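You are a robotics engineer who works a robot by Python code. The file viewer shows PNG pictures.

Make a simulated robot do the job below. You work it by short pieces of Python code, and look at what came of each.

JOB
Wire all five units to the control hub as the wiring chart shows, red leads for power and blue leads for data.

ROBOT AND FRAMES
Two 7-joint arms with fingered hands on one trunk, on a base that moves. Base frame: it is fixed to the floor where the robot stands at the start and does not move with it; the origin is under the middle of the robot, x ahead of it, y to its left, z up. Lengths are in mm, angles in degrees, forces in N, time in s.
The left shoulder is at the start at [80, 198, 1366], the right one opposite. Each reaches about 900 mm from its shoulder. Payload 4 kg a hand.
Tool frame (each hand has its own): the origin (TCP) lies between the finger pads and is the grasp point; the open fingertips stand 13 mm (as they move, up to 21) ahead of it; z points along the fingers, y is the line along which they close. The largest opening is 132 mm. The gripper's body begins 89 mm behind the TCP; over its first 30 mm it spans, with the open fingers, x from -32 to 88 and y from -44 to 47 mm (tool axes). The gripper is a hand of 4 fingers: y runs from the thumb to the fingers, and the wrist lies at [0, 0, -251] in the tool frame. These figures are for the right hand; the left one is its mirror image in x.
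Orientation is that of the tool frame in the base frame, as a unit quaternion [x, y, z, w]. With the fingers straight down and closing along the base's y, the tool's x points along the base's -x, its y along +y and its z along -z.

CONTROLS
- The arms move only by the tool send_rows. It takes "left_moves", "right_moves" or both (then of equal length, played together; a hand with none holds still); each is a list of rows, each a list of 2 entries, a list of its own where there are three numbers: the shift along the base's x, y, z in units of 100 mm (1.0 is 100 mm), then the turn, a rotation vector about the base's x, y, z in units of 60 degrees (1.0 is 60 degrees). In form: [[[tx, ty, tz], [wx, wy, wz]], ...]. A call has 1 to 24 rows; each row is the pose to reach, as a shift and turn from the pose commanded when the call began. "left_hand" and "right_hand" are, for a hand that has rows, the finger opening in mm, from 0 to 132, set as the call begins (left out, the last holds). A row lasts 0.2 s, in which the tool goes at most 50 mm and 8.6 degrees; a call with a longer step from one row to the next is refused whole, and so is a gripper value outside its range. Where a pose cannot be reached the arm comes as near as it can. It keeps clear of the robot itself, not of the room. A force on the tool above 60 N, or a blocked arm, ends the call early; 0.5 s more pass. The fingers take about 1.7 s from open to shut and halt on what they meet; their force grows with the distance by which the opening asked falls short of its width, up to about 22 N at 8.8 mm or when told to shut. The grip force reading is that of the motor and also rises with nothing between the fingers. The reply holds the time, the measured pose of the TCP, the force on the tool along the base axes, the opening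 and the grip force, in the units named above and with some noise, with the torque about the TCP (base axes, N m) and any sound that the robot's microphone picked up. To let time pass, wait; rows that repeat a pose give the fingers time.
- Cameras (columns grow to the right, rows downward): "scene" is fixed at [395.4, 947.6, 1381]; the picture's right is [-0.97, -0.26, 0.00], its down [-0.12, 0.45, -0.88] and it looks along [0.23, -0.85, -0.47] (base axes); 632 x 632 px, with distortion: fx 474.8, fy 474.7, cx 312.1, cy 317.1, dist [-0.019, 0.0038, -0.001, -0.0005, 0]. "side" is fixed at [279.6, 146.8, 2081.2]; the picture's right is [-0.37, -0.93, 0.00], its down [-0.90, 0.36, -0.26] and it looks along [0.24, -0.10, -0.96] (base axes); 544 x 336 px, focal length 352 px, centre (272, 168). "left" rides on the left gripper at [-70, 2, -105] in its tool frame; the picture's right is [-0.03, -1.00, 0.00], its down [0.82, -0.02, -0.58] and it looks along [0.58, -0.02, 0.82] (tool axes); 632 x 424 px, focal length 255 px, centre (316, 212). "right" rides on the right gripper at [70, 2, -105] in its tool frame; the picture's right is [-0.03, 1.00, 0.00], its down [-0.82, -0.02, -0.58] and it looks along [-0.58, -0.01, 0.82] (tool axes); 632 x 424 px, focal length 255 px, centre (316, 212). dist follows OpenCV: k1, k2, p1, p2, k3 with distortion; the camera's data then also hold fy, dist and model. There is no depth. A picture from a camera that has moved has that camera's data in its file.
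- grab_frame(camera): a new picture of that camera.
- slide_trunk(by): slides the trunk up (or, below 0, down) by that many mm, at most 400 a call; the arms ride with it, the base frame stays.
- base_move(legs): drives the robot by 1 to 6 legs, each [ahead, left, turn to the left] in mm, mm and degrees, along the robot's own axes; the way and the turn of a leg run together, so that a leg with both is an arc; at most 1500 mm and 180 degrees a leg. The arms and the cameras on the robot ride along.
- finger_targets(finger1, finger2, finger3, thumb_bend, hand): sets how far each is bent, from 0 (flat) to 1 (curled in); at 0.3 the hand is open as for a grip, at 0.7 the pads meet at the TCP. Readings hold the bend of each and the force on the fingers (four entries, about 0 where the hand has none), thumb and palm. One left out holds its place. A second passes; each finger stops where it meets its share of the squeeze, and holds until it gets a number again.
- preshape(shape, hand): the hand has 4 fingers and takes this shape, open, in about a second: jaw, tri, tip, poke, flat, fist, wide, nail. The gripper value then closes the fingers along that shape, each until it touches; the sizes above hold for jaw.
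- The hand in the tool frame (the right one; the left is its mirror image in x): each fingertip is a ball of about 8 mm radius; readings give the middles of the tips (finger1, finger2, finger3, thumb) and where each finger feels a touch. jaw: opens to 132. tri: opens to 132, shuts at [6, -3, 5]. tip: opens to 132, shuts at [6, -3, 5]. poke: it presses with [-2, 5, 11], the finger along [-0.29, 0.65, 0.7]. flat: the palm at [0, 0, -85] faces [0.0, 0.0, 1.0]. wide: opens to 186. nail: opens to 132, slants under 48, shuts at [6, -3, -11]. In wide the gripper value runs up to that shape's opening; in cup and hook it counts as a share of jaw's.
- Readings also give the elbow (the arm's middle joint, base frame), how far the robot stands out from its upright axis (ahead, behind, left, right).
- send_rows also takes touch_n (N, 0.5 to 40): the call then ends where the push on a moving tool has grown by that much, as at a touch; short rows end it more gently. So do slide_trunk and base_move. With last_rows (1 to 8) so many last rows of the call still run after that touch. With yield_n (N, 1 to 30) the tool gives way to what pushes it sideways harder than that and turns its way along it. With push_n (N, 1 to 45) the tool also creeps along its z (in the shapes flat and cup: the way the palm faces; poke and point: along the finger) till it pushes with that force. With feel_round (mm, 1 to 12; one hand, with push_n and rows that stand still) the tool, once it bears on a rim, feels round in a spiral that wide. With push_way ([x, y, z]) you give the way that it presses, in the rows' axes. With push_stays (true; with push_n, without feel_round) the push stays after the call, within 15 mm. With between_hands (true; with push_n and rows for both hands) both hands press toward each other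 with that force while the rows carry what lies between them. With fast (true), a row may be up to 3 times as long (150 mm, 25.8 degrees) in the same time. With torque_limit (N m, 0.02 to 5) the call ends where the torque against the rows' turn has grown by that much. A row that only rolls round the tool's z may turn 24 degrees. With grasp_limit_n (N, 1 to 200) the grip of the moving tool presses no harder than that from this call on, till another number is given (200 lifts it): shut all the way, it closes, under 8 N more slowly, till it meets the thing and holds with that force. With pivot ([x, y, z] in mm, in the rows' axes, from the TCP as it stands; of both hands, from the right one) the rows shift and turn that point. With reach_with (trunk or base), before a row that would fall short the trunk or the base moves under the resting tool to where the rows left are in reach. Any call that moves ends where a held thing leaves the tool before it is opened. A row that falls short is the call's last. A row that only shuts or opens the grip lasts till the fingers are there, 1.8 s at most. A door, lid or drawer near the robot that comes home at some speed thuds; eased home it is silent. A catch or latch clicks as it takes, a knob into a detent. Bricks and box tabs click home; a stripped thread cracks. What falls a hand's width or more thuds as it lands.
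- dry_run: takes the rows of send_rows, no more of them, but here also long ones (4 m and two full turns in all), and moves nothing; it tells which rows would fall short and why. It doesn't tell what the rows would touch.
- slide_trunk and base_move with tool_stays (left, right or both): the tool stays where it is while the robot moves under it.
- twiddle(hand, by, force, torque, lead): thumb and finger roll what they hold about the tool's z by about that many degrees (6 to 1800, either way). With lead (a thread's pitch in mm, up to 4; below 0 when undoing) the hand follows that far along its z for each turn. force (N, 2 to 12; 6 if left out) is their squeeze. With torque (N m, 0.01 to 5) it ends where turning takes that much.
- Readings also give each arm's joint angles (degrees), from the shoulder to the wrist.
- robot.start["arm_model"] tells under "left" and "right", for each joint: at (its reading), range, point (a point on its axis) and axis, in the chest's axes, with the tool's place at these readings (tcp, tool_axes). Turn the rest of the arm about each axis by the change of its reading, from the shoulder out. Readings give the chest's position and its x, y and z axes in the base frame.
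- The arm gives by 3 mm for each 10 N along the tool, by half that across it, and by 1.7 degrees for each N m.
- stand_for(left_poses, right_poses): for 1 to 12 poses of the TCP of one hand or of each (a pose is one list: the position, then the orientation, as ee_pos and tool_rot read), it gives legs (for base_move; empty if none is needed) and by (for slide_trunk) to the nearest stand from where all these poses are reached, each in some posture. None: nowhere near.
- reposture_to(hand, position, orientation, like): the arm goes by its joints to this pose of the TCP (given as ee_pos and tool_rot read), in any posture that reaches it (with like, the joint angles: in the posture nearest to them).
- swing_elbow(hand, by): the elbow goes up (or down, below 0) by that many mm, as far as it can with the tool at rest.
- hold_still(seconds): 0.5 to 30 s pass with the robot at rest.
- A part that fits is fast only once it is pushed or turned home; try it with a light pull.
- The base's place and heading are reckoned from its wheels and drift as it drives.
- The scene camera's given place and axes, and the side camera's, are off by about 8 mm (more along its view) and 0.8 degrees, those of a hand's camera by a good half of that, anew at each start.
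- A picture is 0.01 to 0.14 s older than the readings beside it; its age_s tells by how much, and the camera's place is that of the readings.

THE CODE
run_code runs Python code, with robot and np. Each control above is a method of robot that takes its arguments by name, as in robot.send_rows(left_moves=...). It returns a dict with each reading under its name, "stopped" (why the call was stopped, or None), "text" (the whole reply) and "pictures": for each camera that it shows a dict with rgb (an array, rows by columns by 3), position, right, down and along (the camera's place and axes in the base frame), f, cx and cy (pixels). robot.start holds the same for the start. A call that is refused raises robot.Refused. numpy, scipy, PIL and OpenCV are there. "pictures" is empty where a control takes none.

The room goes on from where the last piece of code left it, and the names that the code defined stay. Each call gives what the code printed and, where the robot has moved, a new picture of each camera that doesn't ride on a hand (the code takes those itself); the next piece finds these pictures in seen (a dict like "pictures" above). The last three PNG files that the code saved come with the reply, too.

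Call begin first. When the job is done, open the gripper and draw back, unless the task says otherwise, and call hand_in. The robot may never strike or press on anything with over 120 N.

Request:
begin()

```text
The code runs in /workdir/runs/start0.
time: 0.0
left_ee_pos: [362.8, 132.7, 986.2]
left_tool_rot: [0.0, 1.0, 0.0, 0.0]
left_wrist_force: [0.6, -0.6, 1.1]
left_wrist_torque: [0.0, 0.02, -0.01]
left_opening: 131.9
left_gripper_force: 0.0
left_shape: jaw
left_bend: [0.3, 0.3, 0.3, 0.3]
left_finger forces: [0.0, 0.0, 0.1, 0.0, 0.0, 0.1]
left_fingertips: [[-17.8, 74.0, 4.7], [18.3, 73.5, 5.3], [17.9, -73.9, 4.7], [-17.3, -74.0, 4.9]]
left_joint angles: [-12.7, -49.2, 84.8, 79.8, 114.2, 154.7, -143.1]
left_elbow: [79.4, 200.7, 1139.7]
right_ee_pos: [352.3, -159.7, 988.0]
right_tool_rot: [0.0, 1.0, 0.0, -0.001]
right_wrist_force: [-0.1, -0.2, 0.0]
right_wrist_torque: [-0.01, 0.01, -0.02]
right_opening: 131.8
right_gripper_force: 0.1
right_shape: jaw
right_bend: [0.3, 0.3, 0.3, 0.3]
right_finger forces: [0.0, 0.1, 0.0, 0.0, 0.0, 0.1]
right_fingertips: [[18.0, 73.7, 5.0], [-17.7, 74.1, 5.2], [-18.5, -74.0, 5.3], [17.6, -74.0, 4.4]]
right_joint angles: [-7.8, -52.4, 83.6, 84.7, 112.8, 156.3, 30.6]
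right_elbow: [65.4, -199.1, 1137.9]
trunk travel left (down, up): [-775.0, 65.0]
robot x, y, heading: [1.1, -0.2, 0.0]
stands out: [459.0, 275.0, 290.0, 275.0]
chest position: [1.2, 0.7, 1366.4]
chest axes: [[1.0, 0.0, -0.0008], [0.0, 1.0, 0.0001], [0.0008, -0.0001, 1.0]]
at 0 s; pictures: scene, side
```

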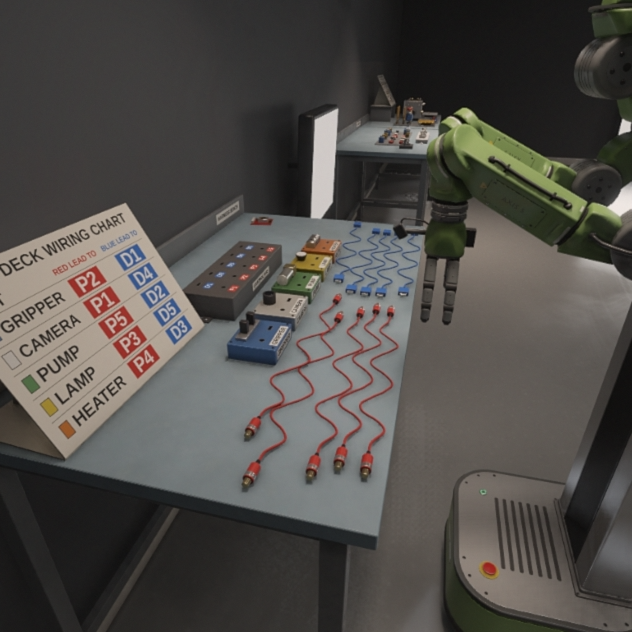

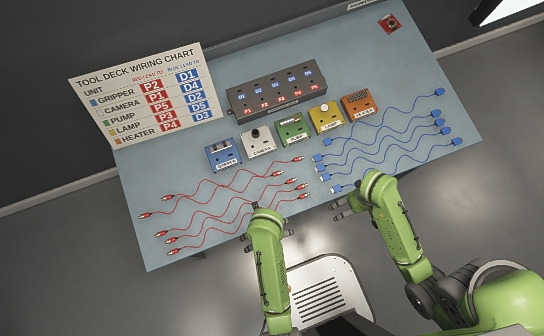

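```python
import numpy as np, cv2, json
from PIL import Image
print(robot.start.keys())
for k,v in robot.start['pictures'].items():
    print(k,{a:(b if a!='rgb' else b.shape) for a,b in v.items()})
print(robot.start['arm_model'])
def save(img,name,box=None,s=1):
    if isinstance(img,dict): img=img['rgb']
    if box: img=img[box[1]:box[3],box[0]:box[2]]
    if s!=1: img=cv2.resize(img,None,fx=s,fy=s,interpolation=cv2.INTER_CUBIC)
    Image.fromarray(np.ascontiguousarray(img)).save(name)
P=robot.start['pictures']
save(P['side'],'a.png',(60,0,500,290),3)
save(P['scene'],'b.png',(160,200,440,510),4)
r=robot.grab_frame(camera='left'); print(r.keys()); 
save(r['pictures']['left'],'c.png',s=2)
```

```text
dict_keys(['stopped', 'text', 'time', 'left_ee_pos', 'left_tool_rot', 'left_wrist_force', 'left_wrist_torque', 'left_opening', 'left_gripper_force', 'left_shape', 'left_bend', 'left_finger forces', 'left_fingertips', 'left_joint angles', 'left_elbow', 'right_ee_pos', 'right_tool_rot', 'right_wrist_force', 'right_wrist_torque', 'right_opening', 'right_gripper_force', 'right_shape', 'right_bend', 'right_finger forces', 'right_fingertips', 'right_joint angles', 'right_elbow', 'trunk travel left (down, up)', 'robot x, y, heading', 'stands out', 'chest position', 'chest axes', 'pictures', 'arm_model'])
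scene {'position': array([ 395.4,  947.6, 1381. ]), 'right': array([-0.9664, -0.2569,  0.    ]), 'down': array([-0.1207,  0.4539, -0.8828]), 'along': array([ 0.2268, -0.8532, -0.4697]), 'f': 474.8, 'cx': 312.1, 'cy': 317.1, 'fy': 474.7, 'dist': array([-0.019 ,  0.0038, -0.001 , -0.0005,  0.    ]), 'model': 'radial', 'age_s': 0.05, 'rgb': (632, 632, 3)}
right {'position': array([ 285.8, -157.4, 1092.5]), 'right': array([2.330e-02, 9.998e-01, 6.000e-04]), 'down': array([ 0.8166, -0.0194,  0.5769]), 'along': array([ 0.5767, -0.013 , -0.8169]), 'f': 255.4, 'cx': 316.0, 'cy': 212.0, 'age_s': 0.037, 'rgb': (424, 632, 3)}
left {'position': array([ 433.6,  135.3, 1091.9]), 'right': array([ 0.025 , -0.9997,  0.0014]), 'down': array([-0.8161, -0.0196,  0.5776]), 'along': array([-0.5774, -0.0155, -0.8163]), 'f': 255.4, 'cx': 316.0, 'cy': 212.0, 'age_s': 0.03, 'rgb': (424, 632, 3)}
side {'position': array([ 279.6,  146.8, 2081.2]), 'right': array([-0.3682, -0.9297,  0.    ]), 'down': array([-0.8969,  0.3552, -0.2635]), 'along': array([ 0.245 , -0.097 , -0.9646]), 'f': 351.5, 'cx': 272.0, 'cy': 168.0, 'age_s': 0.09, 'rgb': (336, 544, 3)}
{'left': {'at': [-12.73, -49.25, 84.85, 79.77, 114.19, 154.72, -143.09], 'range': [[-107.0, 107.0], [-66.0, 124.0], [-26.0, 95.0], [2.0, 147.0], [-164.0, 164.0], [-164.0, 164.0], [-172.0, 172.0]], 'point': [[78.8, 197.6, 100.2], [78.9, 197.6, 0.2], [-45.1, 225.6, -109.5], [78.9, 197.6, -225.0], [180.0, 174.8, -215.6], [362.8, 133.5, -126.6], [362.9, 133.4, -196.6]], 'axis': [[-0.0008, 0.0001, 1.0], [-0.2203, -0.9754, -0.0001], [-0.2203, -0.9754, -0.0001], [-0.2203, -0.9754, -0.0001], [-0.881, 0.1991, -0.4292], [-0.6932, 0.5203, 0.4988], [-0.0014, 0.0008, 1.0]], 'slides': [False, False, False, False, False, False, False], 'tcp': [363.2, 133.3, -377.9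], 'tool_axes': [[-1.0, -0.0002, -0.0014], [-0.0002, 1.0, -0.0008], [0.0014, -0.0008, -1.0]]}, 'right': {'at': [-7.76, -52.36, 83.58, 84.65, 112.79, 156.27, 30.55], 'range': [[-107.0, 107.0], [-66.0, 124.0], [-26.0, 95.0], [2.0, 147.0], [-164.0, 164.0], [-164.0, 164.0], [-172.0, 172.0]], 'point': [[78.8, -197.5, 100.3], [78.9, -197.5, 0.2], [-52.8, -215.4, -102.5], [64.1, -199.5, -227.3], [166.7, -185.5, -217.0], [351.6, -160.3, -126.3], [351.7, -160.3, -196.3]], 'axis': [[0.0008, -0.0001, -1.0], [0.1351, -0.9908, 0.0002], [0.1351, -0.9908, 0.0002], [0.1351, -0.9908, 0.0002], [0.8911, 0.1216, 0.4372], [0.7463, 0.4402, -0.4994], [0.001, 0.0001, -1.0]], 'slides': [False, False, False, False, False, False, False], 'tcp': [351.8, -160.3, -377.6], 'tool_axes': [[-1.0, 0.0001, -0.001], [0.0001, 1.0, 0.0001], [0.001, 0.0001, -1.0]]}}
dict_keys(['stopped', 'text', 'taken', 'pictures'])
at 0 s; pictures: a.png, b.png, c.png
```

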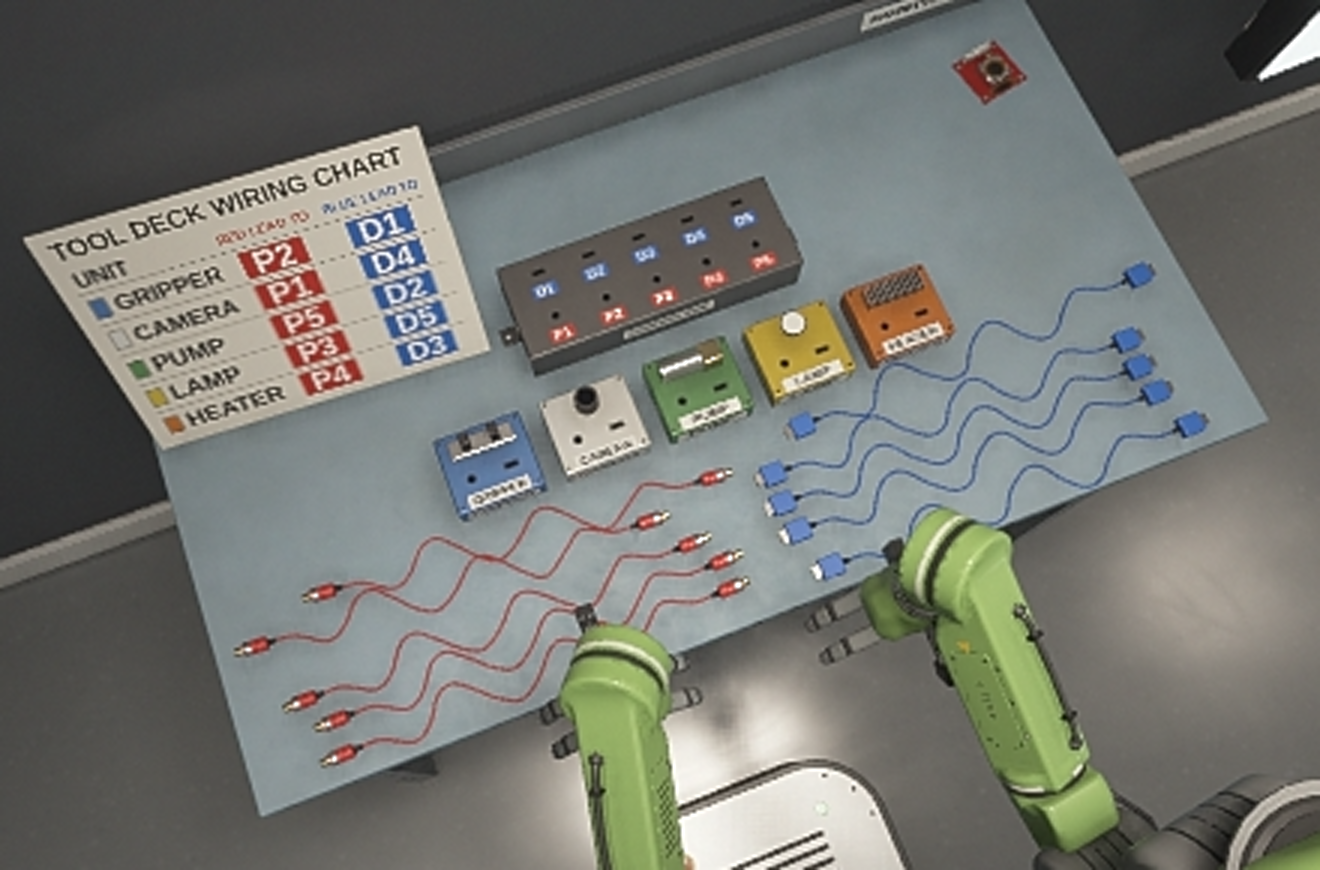

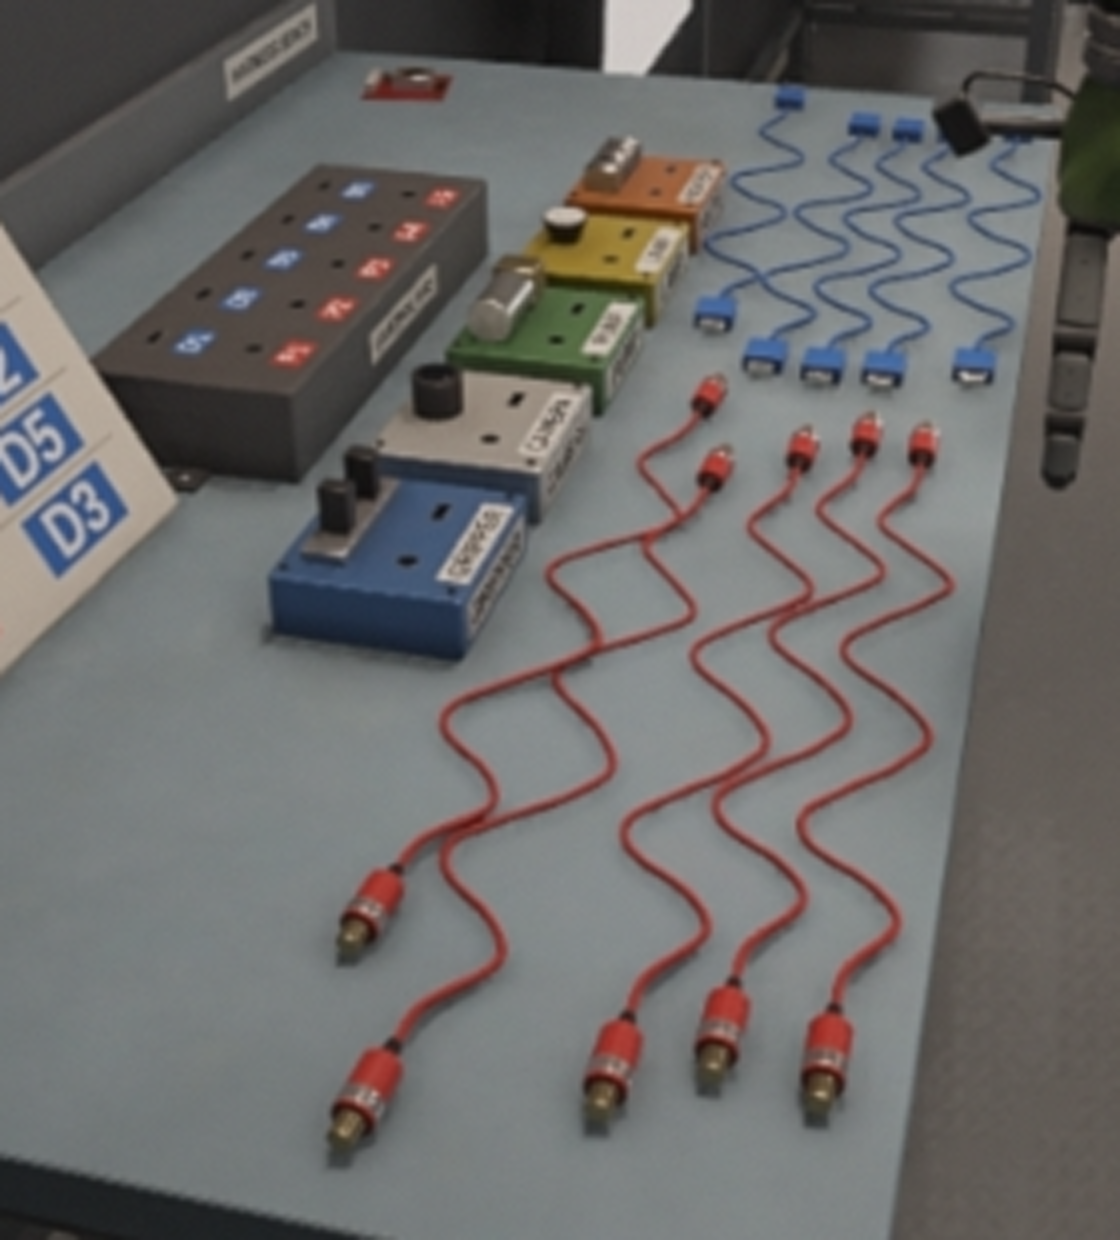

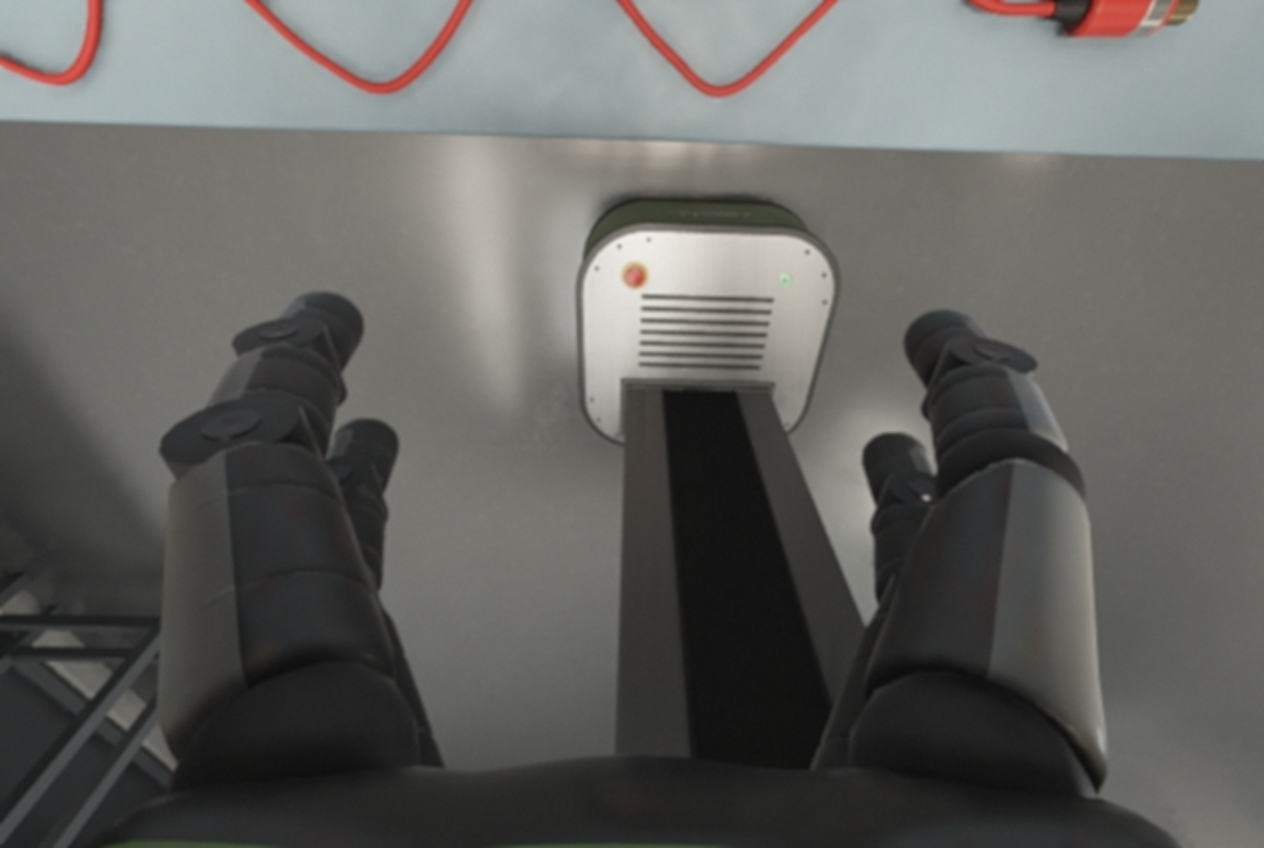

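```python
from scipy.spatial.transform import Rotation as Rot
np.set_printoptions(precision=2,suppress=True,linewidth=160)
def ray(c,u,v):
    if 'dist' in c and c['dist'] is not None:
        K=np.array([[c['f'],0,c['cx']],[0,c.get('fy',c['f']),c['cy']],[0,0,1]])
        x,y=cv2.undistortPoints(np.array([[[u,v]]],float),K,np.array(c['dist'],float))[0,0]
    else: x,y=(u-c['cx'])/c['f'],(v-c['cy'])/c['f']
    d=np.array(c['along'])+x*np.array(c['right'])+y*np.array(c['down'])
    return np.array(c['position'],float),d/np.linalg.norm(d)
def proj(c,p):
    p=np.atleast_2d(p)-np.array(c['position'])
    z=p@np.array(c['along']); x=p@np.array(c['right'])/z; y=p@np.array(c['down'])/z
    if 'dist' in c and c['dist'] is not None:
        k1,k2,p1,p2,k3=c['dist']; r2=x*x+y*y; f=1+k1*r2+k2*r2**2+k3*r2**3
        x,y=x*f+2*p1*x*y+p2*(r2+2*x*x),y*f+p1*(r2+2*y*y)+2*p2*x*y
    return np.squeeze(np.stack([c['cx']+c['f']*x,c['cy']+c.get('fy',c['f'])*y],-1))
def tri(rs):
    A=np.zeros((3,3));b=np.zeros(3)
    for o,d in rs:
        M=np.eye(3)-np.outer(d,d);A+=M;b+=M@o
    p=np.linalg.solve(A,b)
    return p,[round(float(np.linalg.norm(np.cross(p-o,d))),2) for o,d in rs]
def onz(c,u,v,z):
    o,d=ray(c,u,v); return o+d*(z-o[2])/d[2]
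def S(u,v): return ray(P['side'],60+(u+.5)/3-.5,(v+.5)/3-.5)
def C(u,v): return ray(P['scene'],160+(u+.5)/4-.5,200+(v+.5)/4-.5)
pts={'gripP':((472,479),(407,561)),'gripD':((511,464),(441,512)),'camP':((577,440),(489,439)),'pumpP':((683,401),(556,340)),'lampP':((784,363),(611,259)),'heatP':((884,326),(656,192)),
'P1':((555,315),(253,348)),'P5':((755,244),(408,195)),'D1':((538,272),(154,337)),'D5':((736,202),(324,187)),
'r1':((322,593),(375,900)),'r2':((255,646),(372,1080)),'r5':((340,756),(828,1045)),'r5b':((731,586),(924,445)),'r1b':((712,478),(709,395)),'b5':((830,567),(975,362)),'b1':((802,425),(716,310)),'b1b':((1138,275),(790,98))}
for k,(a,b) in pts.items(): print(k,*tri([S(*a),C(*b)]))
print(tri([ray(P['side'],60+260/3,815/3),ray(P['scene'],378,537)]))
r=robot.grab_frame(camera='right');save(r['pictures']['right'],'c.png',s=2)
```

```text
gripP [688.95 197.37 901.21] [9.05, 9.05]
gripD [688.72 148.58 902.48] [8.75, 8.75]
camP [688.75  66.17 903.42] [9.79, 9.79]
pumpP [688.87 -68.61 904.26] [10.81, 10.81]
lampP [ 688.64 -199.5   906.78] [11.07, 11.07]
heatP [ 688.83 -331.35  907.97] [12.02, 12.02]
P1 [838.76  37.42 927.3 ] [10.77, 10.77]
P5 [ 838.41 -222.15  929.01] [12.37, 12.37]
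D1 [900.63  37.14 926.56] [11.45, 11.45]
D5 [ 900.64 -223.03  928.48] [12.75, 12.75]
r1 [629.32 405.54 874.28] [6.82, 6.82]
r2 [597.35 494.8  873.98] [5.55, 5.55]
r5 [443.71 439.28 876.66] [5.52, 5.52]
r5b [462.56 -39.75 878.2 ] [7.86, 7.86]
r1b [593.46 -68.83 879.35] [10.21, 10.21]
b5 [ 442.34 -155.05  881.46] [9.8, 9.8]
b1 [ 615.62 -195.55  879.92] [10.84, 10.84]
b1b [ 646.23 -668.75  881.88] [14.83, 14.83]
(array([413.71, 545.11, 857.17]), [2.85, 2.85])
at 0 s; pictures: c.png
```

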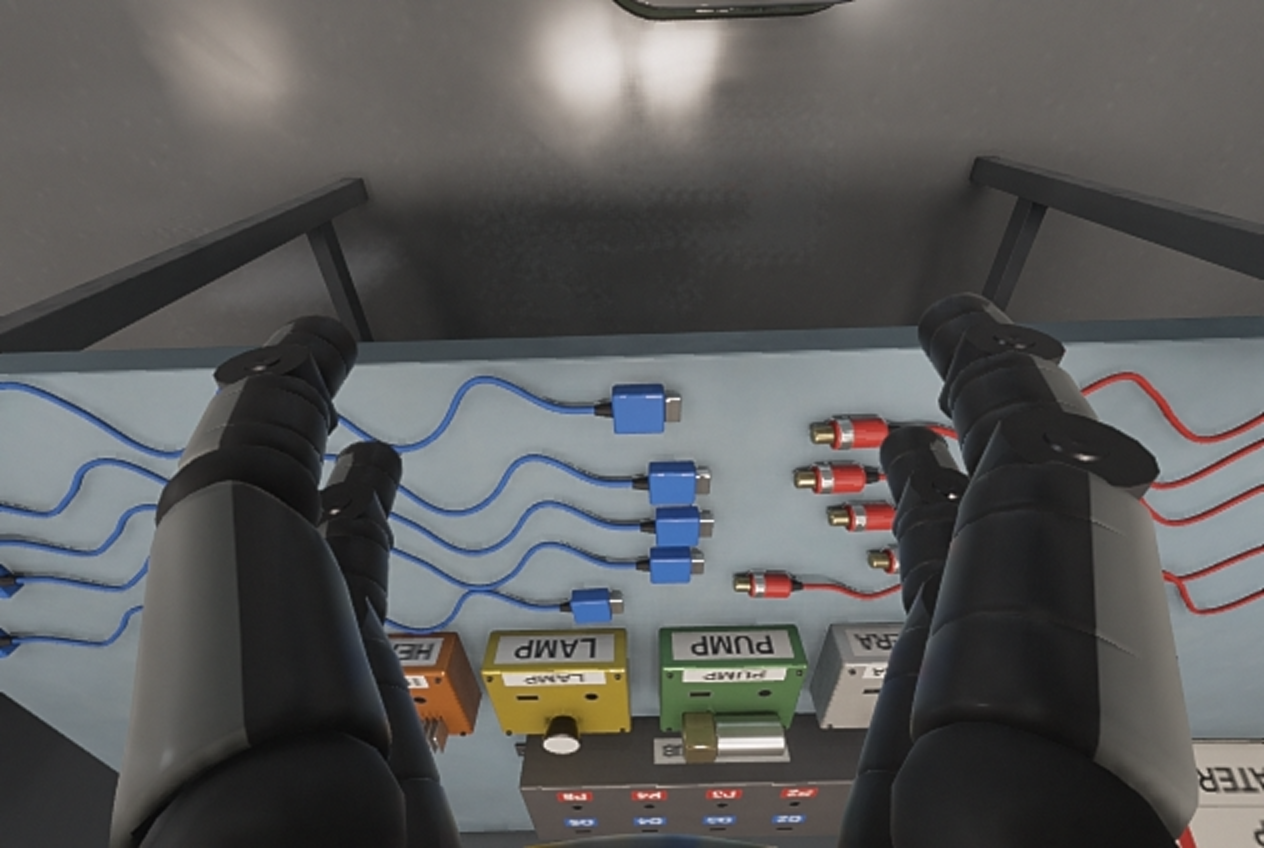

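```python
import time
r=robot.preshape(shape='tip',hand='right'); print(r['text'])
r=robot.preshape(shape='nail',hand='left')
Z=[[0,0,0],[0,0,0]]
r=robot.send_rows(left_moves=[Z]*6,right_moves=[Z]*6,left_hand=30,right_hand=30); print(r['text']); print(r['pictures'].keys())
def cam(n): return robot.grab_frame(camera=n)['pictures'][n]
save(cam('left'),'a.png',s=2);save(cam('right'),'b.png',s=2)
save(cam('scene'),'c.png',(370,180,530,350),5)
```

```text
time: 0.9
left_ee_pos: [362.6, 132.4, 985.7]
left_tool_rot: [0.0, 1.0, 0.0, -0.001]
left_wrist_force: [0.4, -0.4, 0.5]
left_wrist_torque: [0.01, 0.03, 0.01]
left_opening: 131.9
left_gripper_force: 0.2
left_shape: jaw
left_bend: [0.3, 0.3, 0.3, 0.3]
left_finger forces: [0.0, 0.0, 0.0, 0.1, 0.0, 0.0]
left_fingertips: [[-17.8, 74.0, 4.7], [18.3, 73.5, 5.3], [17.9, -73.9, 4.7], [-17.3, -74.0, 4.9]]
left_joint angles: [-12.8, -49.2, 84.8, 79.7, 114.2, 154.7, -143.0]
left_elbow: [79.4, 200.7, 1139.7]
right_ee_pos: [352.2, -160.0, 987.5]
right_tool_rot: [0.0, 1.0, 0.0, -0.001]
right_wrist_force: [0.5, 1.0, -0.9]
right_wrist_torque: [0.01, -0.01, 0.02]
right_opening: 131.8
right_gripper_force: 0.0
right_shape: tip
right_bend: [0.3, 0.3, 0.3, 0.3]
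right_finger forces: [0.1, 0.0, 0.0, 0.0, 0.0, 0.0]
right_fingertips: [[18.0, 73.7, 5.0], [-17.7, 74.1, 5.2], [-18.5, -74.0, 5.3], [17.6, -74.0, 4.4]]
right_joint angles: [-7.7, -52.3, 83.5, 84.6, 112.8, 156.2, 30.5]
right_elbow: [65.4, -199.1, 1137.9]
trunk travel left (down, up): [-775.0, 65.0]
robot x, y, heading: [1.1, -0.2, 0.0]
stands out: [459.0, 275.0, 290.0, 275.0]
chest position: [1.2, 0.7, 1366.4]
chest axes: [[1.0, 0.0, -0.0008], [0.0, 1.0, 0.0], [0.0008, 0.0, 1.0]]
time: 5.7
left_ee_pos: [364.2, 133.6, 986.9]
left_tool_rot: [0.0, 1.0, 0.0, -0.001]
left_wrist_force: [1.0, 0.1, -0.9]
left_mean force: [0.07, -0.02, 0.01]
left_wrist_torque: [0.01, 0.0, 0.02]
left_opening: 29.4
left_gripper_force: 0.0
left_shape: nail
left_bend: [0.66, 0.66, 0.66, 0.5]
left_finger forces: [0.0, 0.1, 0.0, 0.0, 0.0, 0.1]
left_fingertips: [[-18.2, 23.0, -11.0], [18.2, 23.1, -11.8], [18.3, -23.5, -10.5], [-17.8, -23.6, -10.7]]
left_joint angles: [-12.7, -49.4, 85.0, 79.8, 114.2, 154.8, -143.2]
left_elbow: [80.0, 199.8, 1140.3]
right_ee_pos: [351.8, -159.3, 988.1]
right_tool_rot: [0.0, 1.0, 0.0, -0.001]
right_wrist_force: [0.2, 0.8, -0.2]
right_mean force: [-0.12, -0.03, -0.07]
right_wrist_torque: [-0.01, 0.04, -0.01]
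right_opening: 29.0
right_gripper_force: 0.0
right_shape: tip
right_bend: [0.61, 0.61, 0.61, 0.61]
right_finger forces: [0.0, 0.0, 0.1, 0.0, 0.0, 0.0]
right_fingertips: [[18.0, 22.0, 4.8], [-17.6, 21.8, 4.2], [-17.6, -21.5, 4.8], [18.0, -22.7, 5.8]]
right_joint angles: [-7.9, -52.5, 83.7, 84.7, 112.7, 156.4, 30.6]
right_elbow: [65.4, -199.1, 1137.9]
left joints allow a turn about the tool's z of: [30.0, -320.0]
right joints allow a turn about the tool's z of: [140.0, -210.0]
trunk travel left (down, up): [-775.0, 65.0]
robot x, y, heading: [1.1, -0.2, 0.0]
stands out: [459.0, 275.0, 290.0, 275.0]
chest position: [1.3, 0.7, 1366.5]
chest axes: [[1.0, 0.0, -0.0009], [0.0, 1.0, 0.0001], [0.0009, -0.0001, 1.0]]
dict_keys([])
at 6 s; pictures: scene, side, a.png, b.png, c.png
```

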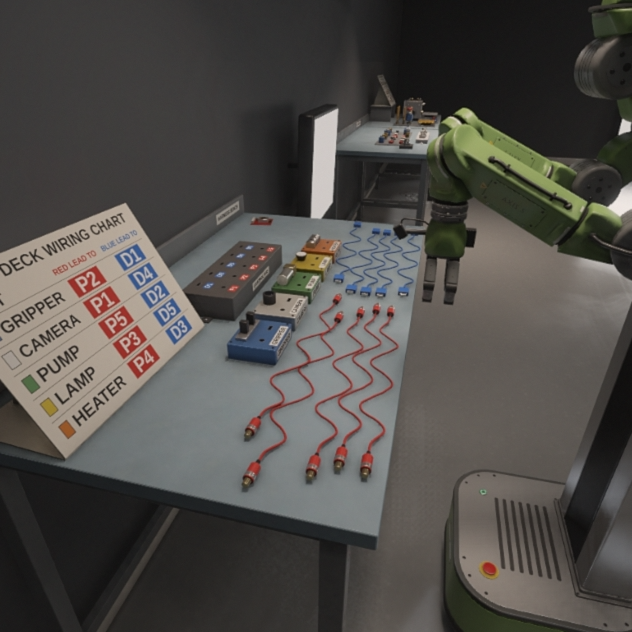

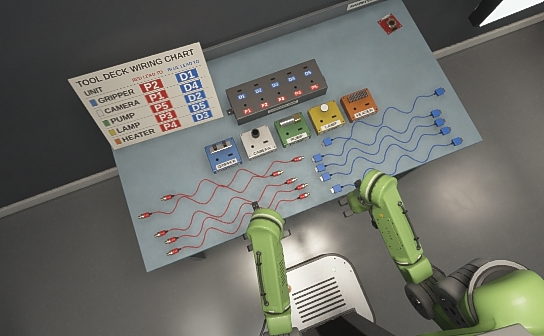

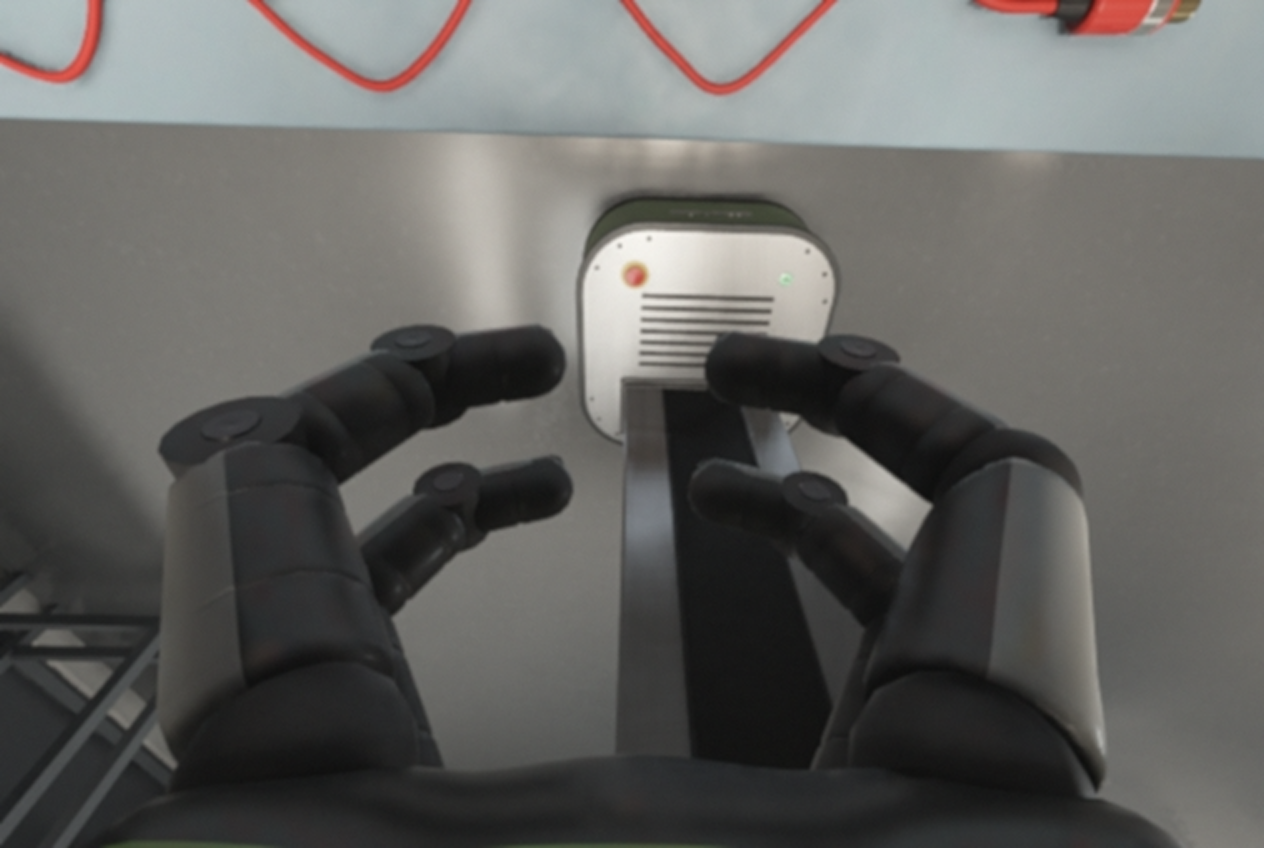

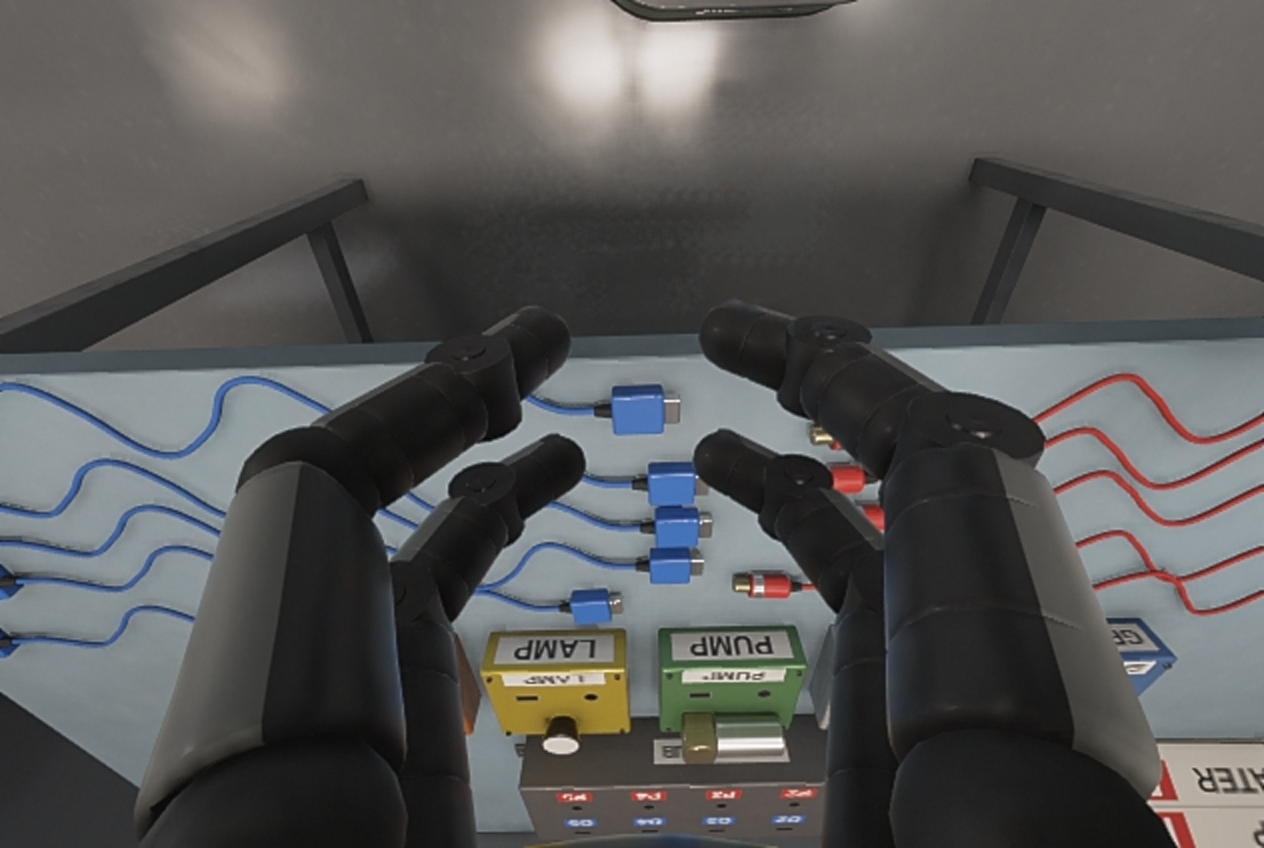

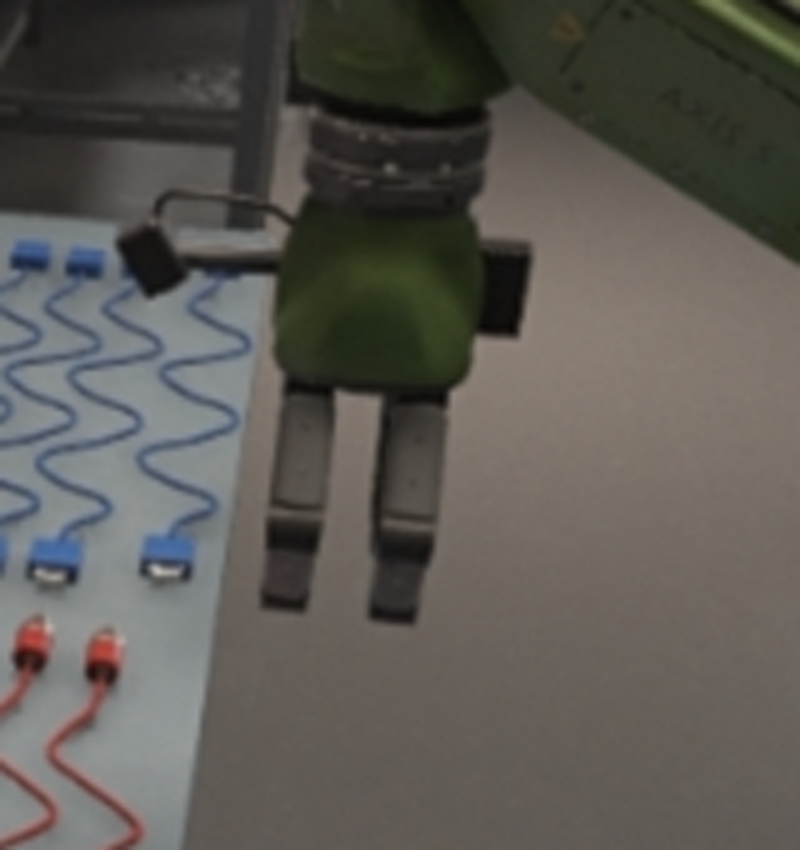

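```python
print({k:v for k,v in r.items() if k.startswith('right')})
r=robot.finger_targets(finger1=0.3,thumb_bend=0.3,hand='right'); print(r['right_fingertips'],r['right_bend'],r['right_opening'])
r=robot.finger_targets(finger1=0.0,thumb_bend=0.0,hand='right'); print(r['right_fingertips'],r['right_bend'],r['right_opening'])
save(cam('right'),'a.png',s=2)
r=robot.finger_targets(finger1=1.0,hand='right'); print(r['right_fingertips'],r['right_bend'],r['right_opening'])
r=robot.hold_still(seconds=1); print(r['right_fingertips'],r['right_bend'],r['right_opening'])
save(cam('right'),'b.png',s=2)
r=robot.finger_targets(thumb_bend=1.0,hand='right');r=robot.hold_still(seconds=1); print(r['right_fingertips'],r['right_bend'],r['right_opening'],r['right_finger forces'])
save(cam('right'),'c.png',s=2)
print(robot.grab_frame(camera='right')['text'])
```

```text
{'right_ee_pos': [351.8, -159.3, 988.1], 'right_tool_rot': [0.0, 1.0, 0.0, -0.001], 'right_wrist_force': [0.2, 0.8, -0.2], 'right_mean force': [-0.12, -0.03, -0.07], 'right_wrist_torque': [-0.01, 0.04, -0.01], 'right_opening': 29.0, 'right_gripper_force': 0.0, 'right_shape': 'tip', 'right_bend': [0.61, 0.61, 0.61, 0.61], 'right_finger forces': [0.0, 0.0, 0.1, 0.0, 0.0, 0.0], 'right_fingertips': [[18.0, 22.0, 4.8], [-17.6, 21.8, 4.2], [-17.6, -21.5, 4.8], [18.0, -22.7, 5.8]], 'right_joint angles': [-7.9, -52.5, 83.7, 84.7, 112.7, 156.4, 30.6], 'right_elbow': [65.4, -199.1, 1137.9], "right joints allow a turn about the tool's z of": [140.0, -210.0]}
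[[18.0, 59.0, 6.8], [-17.6, 21.8, 4.2], [-17.6, -21.5, 4.8], [18.5, -61.8, 7.7]] [0.39, 0.61, 0.61, 0.5] 106.5
[[17.9, 98.3, -9.5], [-17.6, 21.8, 4.2], [-17.6, -21.5, 4.8], [17.7, -101.6, -13.0]] [0.07, 0.61, 0.61, 0.16] 185.1
[[17.4, 54.6, 10.1], [-17.6, 21.8, 4.2], [-17.6, -21.5, 4.8], [17.7, -101.6, -13.0]] [0.41, 0.61, 0.61, 0.18] 142.5
[[18.7, 10.2, 8.1], [-17.6, 21.8, 4.2], [-17.6, -21.5, 4.8], [17.7, -103.3, -12.9]] [0.68, 0.61, 0.61, 0.2] 101.1
[[17.7, -4.8, -17.4], [-17.6, 21.8, 4.2], [-17.6, -21.5, 4.8], [17.6, -8.4, 3.2]] [0.82, 0.61, 0.61, 0.68] 5.0 [0.0, 0.1, 0.0, 0.1, 0.1, 0.0]
taken
at 13 s; pictures: scene, side, a.png, b.png, c.png
```

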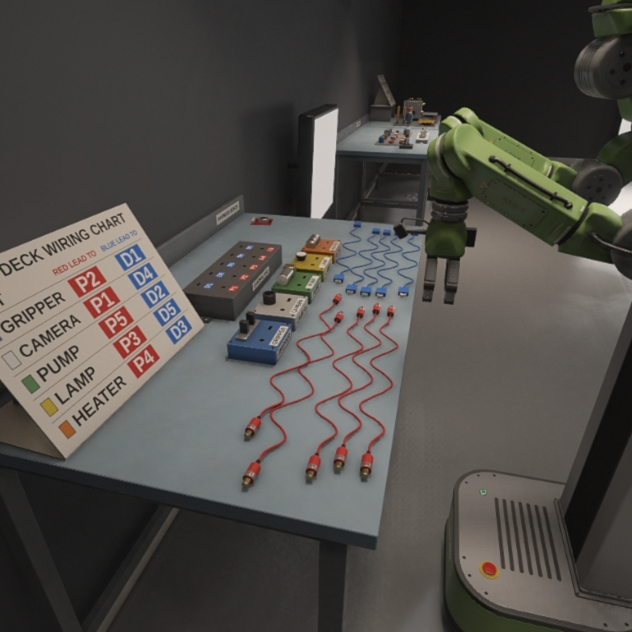

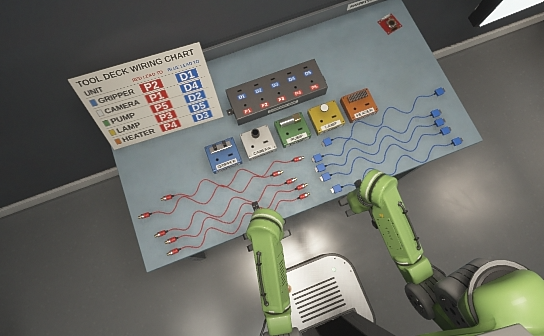

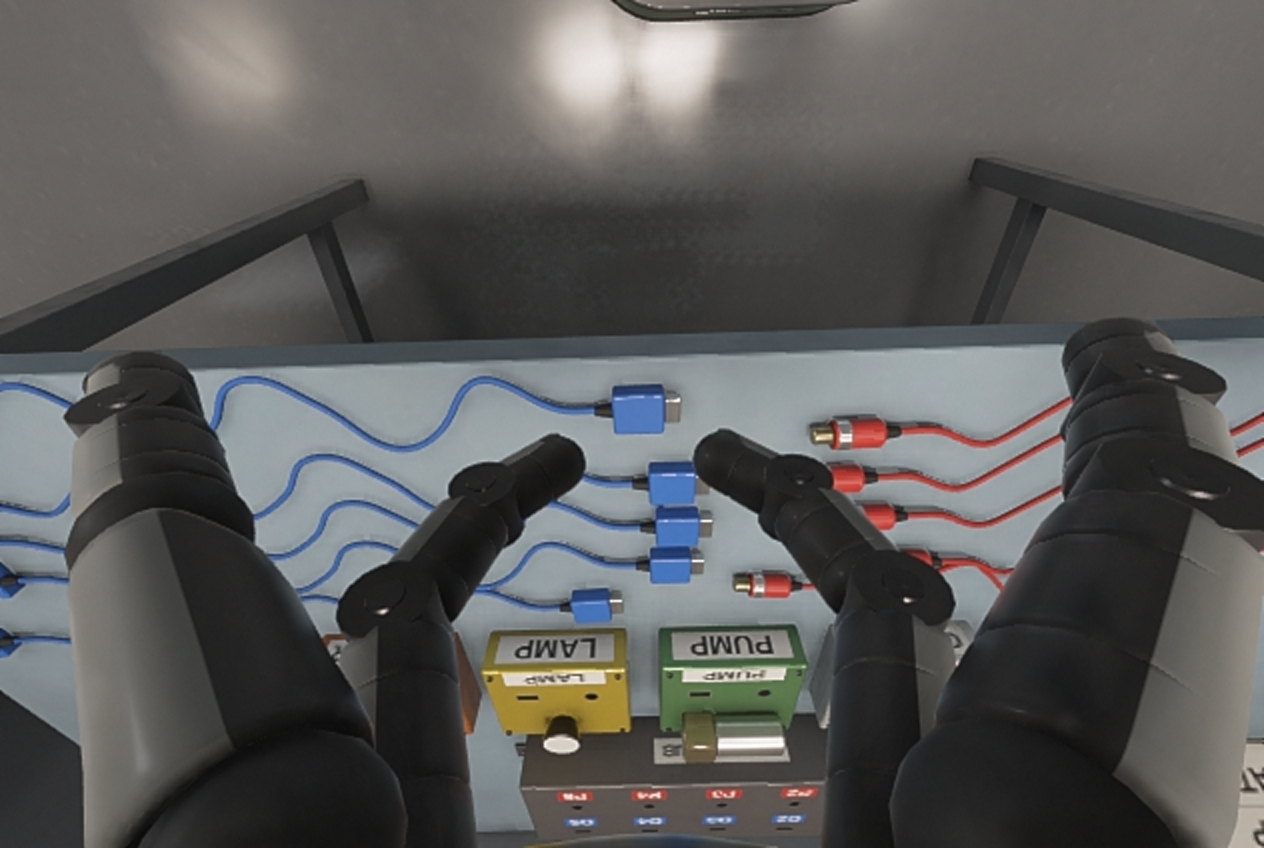

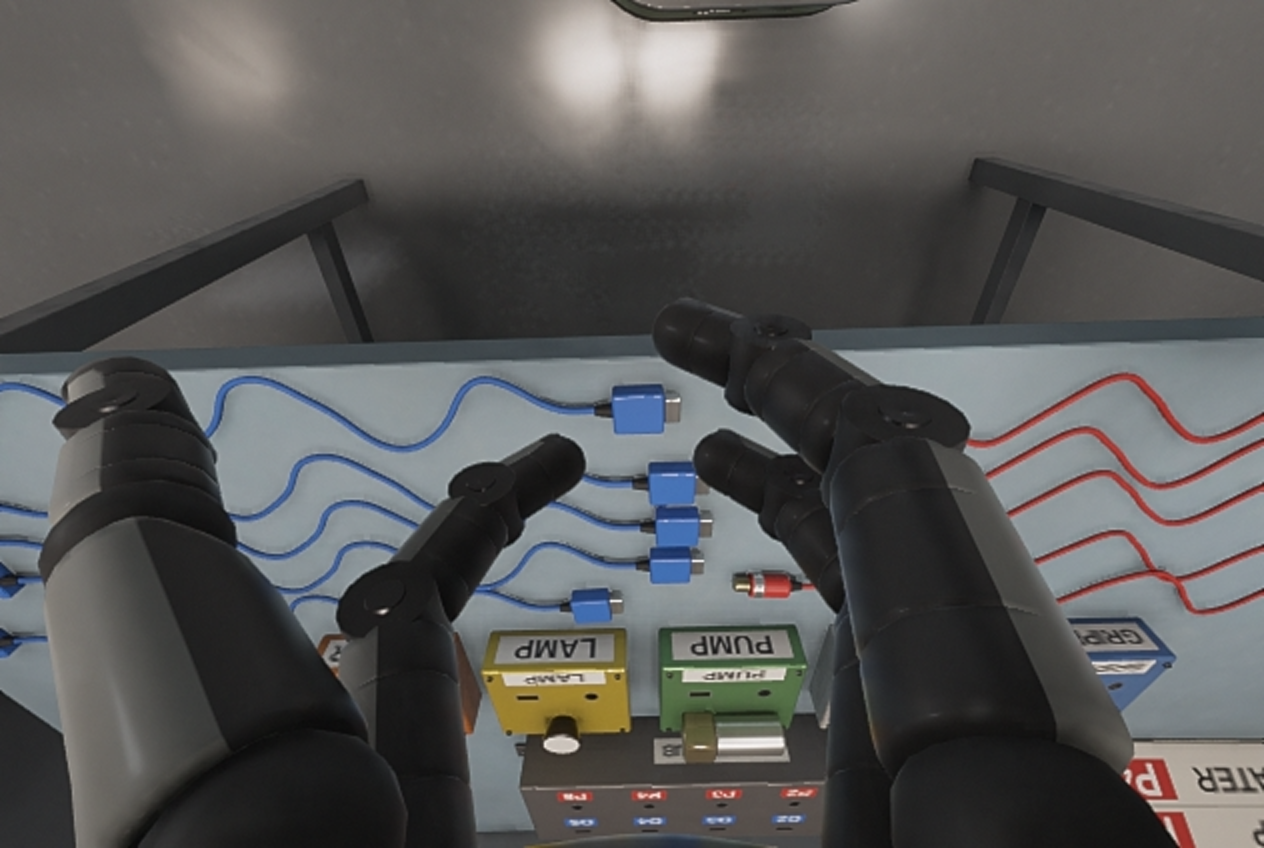

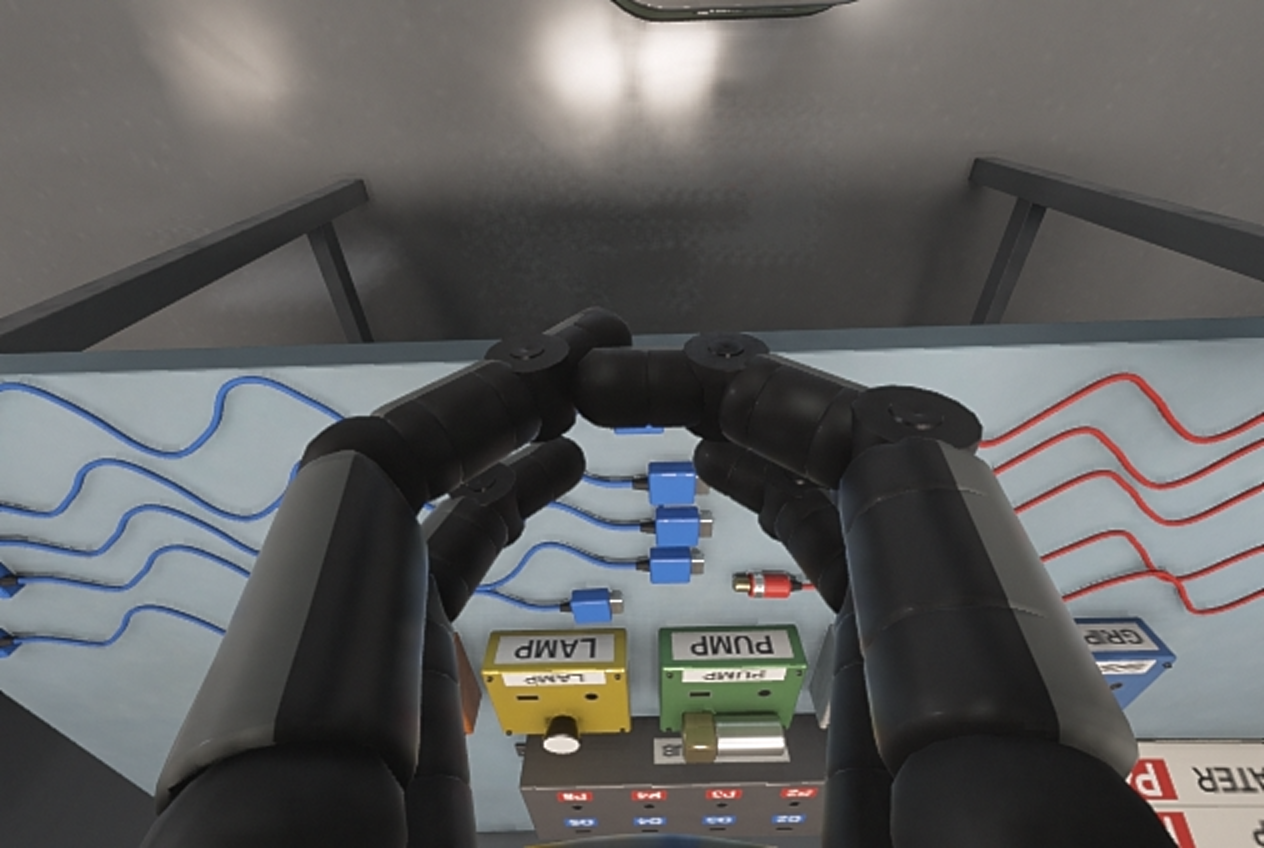

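```python
r=robot.finger_targets(thumb_bend=0.4,hand='right')
r=robot.preshape(shape='jaw',hand='right'); r=robot.preshape(shape='jaw',hand='left')
print(r['right_fingertips'],r['left_fingertips'])
from scipy.optimize import least_squares
AM=robot.start['arm_model']
def fk(h,q,full=False):
    m=AM[h]; R=np.eye(3); t=np.zeros(3); pts=[]
    for i in range(7):
        a=np.array(m['axis'][i]);a=a/np.linalg.norm(a);p=np.array(m['point'][i])
        pts.append(R@p+t)
        Ri=Rot.from_rotvec(a*np.radians(q[i]-m['at'][i])).as_matrix()
        t=t+R@(p-Ri@p); R=R@Ri
    out=(R@np.array(m['tcp'])+t, R@np.array(m['tool_axes']).T)
    return out+(np.array(pts),) if full else out
def ik(h,p,R,chest,q0=None,n=8,seed=0):
    m=AM[h]; lo,hi=np.array(m['range']).T; rng=np.random.default_rng(seed); sols=[]
    mid=(lo+hi)/2; half=(hi-lo)/2
    def f(q):
        pp,RR=fk(h,q); return np.r_[pp+chest-p, 300*Rot.from_matrix(RR@R.T).as_rotvec(), 1.0*((q-mid)/half)**5]
    for k in range(n):
        s=np.clip(q0,lo+1,hi-1) if (k==0 and q0 is not None) else rng.uniform(lo*.8+hi*.2,hi*.8+lo*.2)
        o=least_squares(f,s,bounds=(lo,hi),max_nfev=80)
        e=np.linalg.norm(o.fun[:6]); mg=np.min(np.minimum(o.x-lo,hi-o.x))
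        sols.append((round(e,1),round(mg),o.x.round()))
    sols.sort(key=lambda s:(s[0]>1,-s[1] if s[0]<=1 else s[0])); return sols
def Rtool(h,a,n,th):
    # plug axis a (to its tip), n = side of the camera; th = angle of fingers from -n toward a
    a=np.array(a,float);n=np.array(n,float);th=np.radians(th)
    z=np.sin(th)*a-np.cos(th)*n; x=np.cos(th)*a+np.sin(th)*n
    if h=='left': x=-x
    return np.column_stack([x,np.cross(z,x),z])
ez=np.array([0,0,1.]);ex=np.array([1.,0,0]);ey=np.array([0,1.,0])
tests={'pick+y near':([445,-155,875],ey,ez),'pick+y far':([615,-195,875],ey,ez),'pick-y near':([475,-660,875],-ey,ez),'pick-y far':([646,-668,875],-ey,ez),
'D5':([900,-223,945],-ez,-ex),'D1':([900,37,945],-ez,-ex),'heat':([689,-380,920],-ez,-ex),'grip':([689,148,920],-ez,-ex)}
t0=time.time()
for chest in ([180,0,1300],[250,0,1300]):
  print(chest)
  for k,(p,a,n) in tests.items():
    s=ik('right',np.array(p),Rtool('right',a,n,68),np.array(chest),n=4); print(k,s[0],s[1][:2])
print(time.time()-t0)
```

```text
[[18.1, 73.6, 6.6], [-18.6, 73.0, 4.1], [-18.2, -73.1, 4.7], [17.8, -74.2, 5.0]] [[-16.9, 73.0, 4.7], [18.2, 73.2, 5.6], [18.6, -73.3, 5.0], [-17.9, -72.0, 5.7]]
[180, 0, 1300]
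pick+y near (np.float64(92.7), 0, array([  32.,  -66.,   95.,   38., -164.,  127.,  101.])) (np.float64(104.2), 0)
pick+y far (np.float64(0.0), 14, array([  33.,   -9.,   67.,   18.,  120., -150.,   35.])) (np.float64(50.2), 0)
pick-y near (np.float64(0.0), 46, array([ 47., -20.,  31.,  83., 108.,  58., -42.])) (np.float64(0.0), 1)
pick-y far (np.float64(0.0), 48, array([ 32.,   7.,  29.,  50.,  94.,  70., -29.])) (np.float64(0.0), 11)
D5 (np.float64(0.0), 35, array([   3.,   26.,   43.,   37.,   33., -102.,  -61.])) (np.float64(0.0), 21)
D1 (np.float64(0.0), 37, array([-23.,  47.,  17.,  39.,  22., -99., -37.])) (np.float64(0.0), 25)
heat (np.float64(0.0), 25, array([  29.,  -21.,   70.,   66.,   49., -116.,  -77.])) (np.float64(0.0), 23)
grip (np.float64(0.0), 41, array([-46.,  10.,  44.,  59., 123., 120.,  91.])) (np.float64(0.0), 39)
[250, 0, 1300]
pick+y near (np.float64(58.5), 0, array([-107.,  -66.,  -26.,  122.,   17.,   53.,   58.])) (np.float64(58.5), 0)
pick+y far (np.float64(73.6), 0, array([  34.,  -33.,   95.,    2., -164.,  127.,   99.])) (np.float64(249.0), 0)
pick-y near (np.float64(0.0), 40, array([ 58., -26.,  26.,  94., 119.,  48., -49.])) (np.float64(0.1), 0)
pick-y far (np.float64(0.0), 54, array([ 37.,  -9.,  41.,  57.,  98.,  65., -32.])) (np.float64(0.0), 9)
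D5 (np.float64(0.0), 28, array([  3.,  27.,   9.,  88., 136., 128.,  42.])) (np.float64(0.0), 28)
D1 (np.float64(0.0), 34, array([-26.,  37.,   8.,  73., 130., 120.,  72.])) (np.float64(0.0), 34)
heat (np.float64(0.0), 26, array([  34.,  -33.,   69.,   82.,   55., -123.,  -78.])) (np.float64(0.0), 22)
grip (np.float64(0.0), 36, array([-52.,  -5.,  59.,  60., 119., 124.,  94.])) (np.float64(0.0), 29)
17.009681701660156
at 16 s; pictures: scene, side
```

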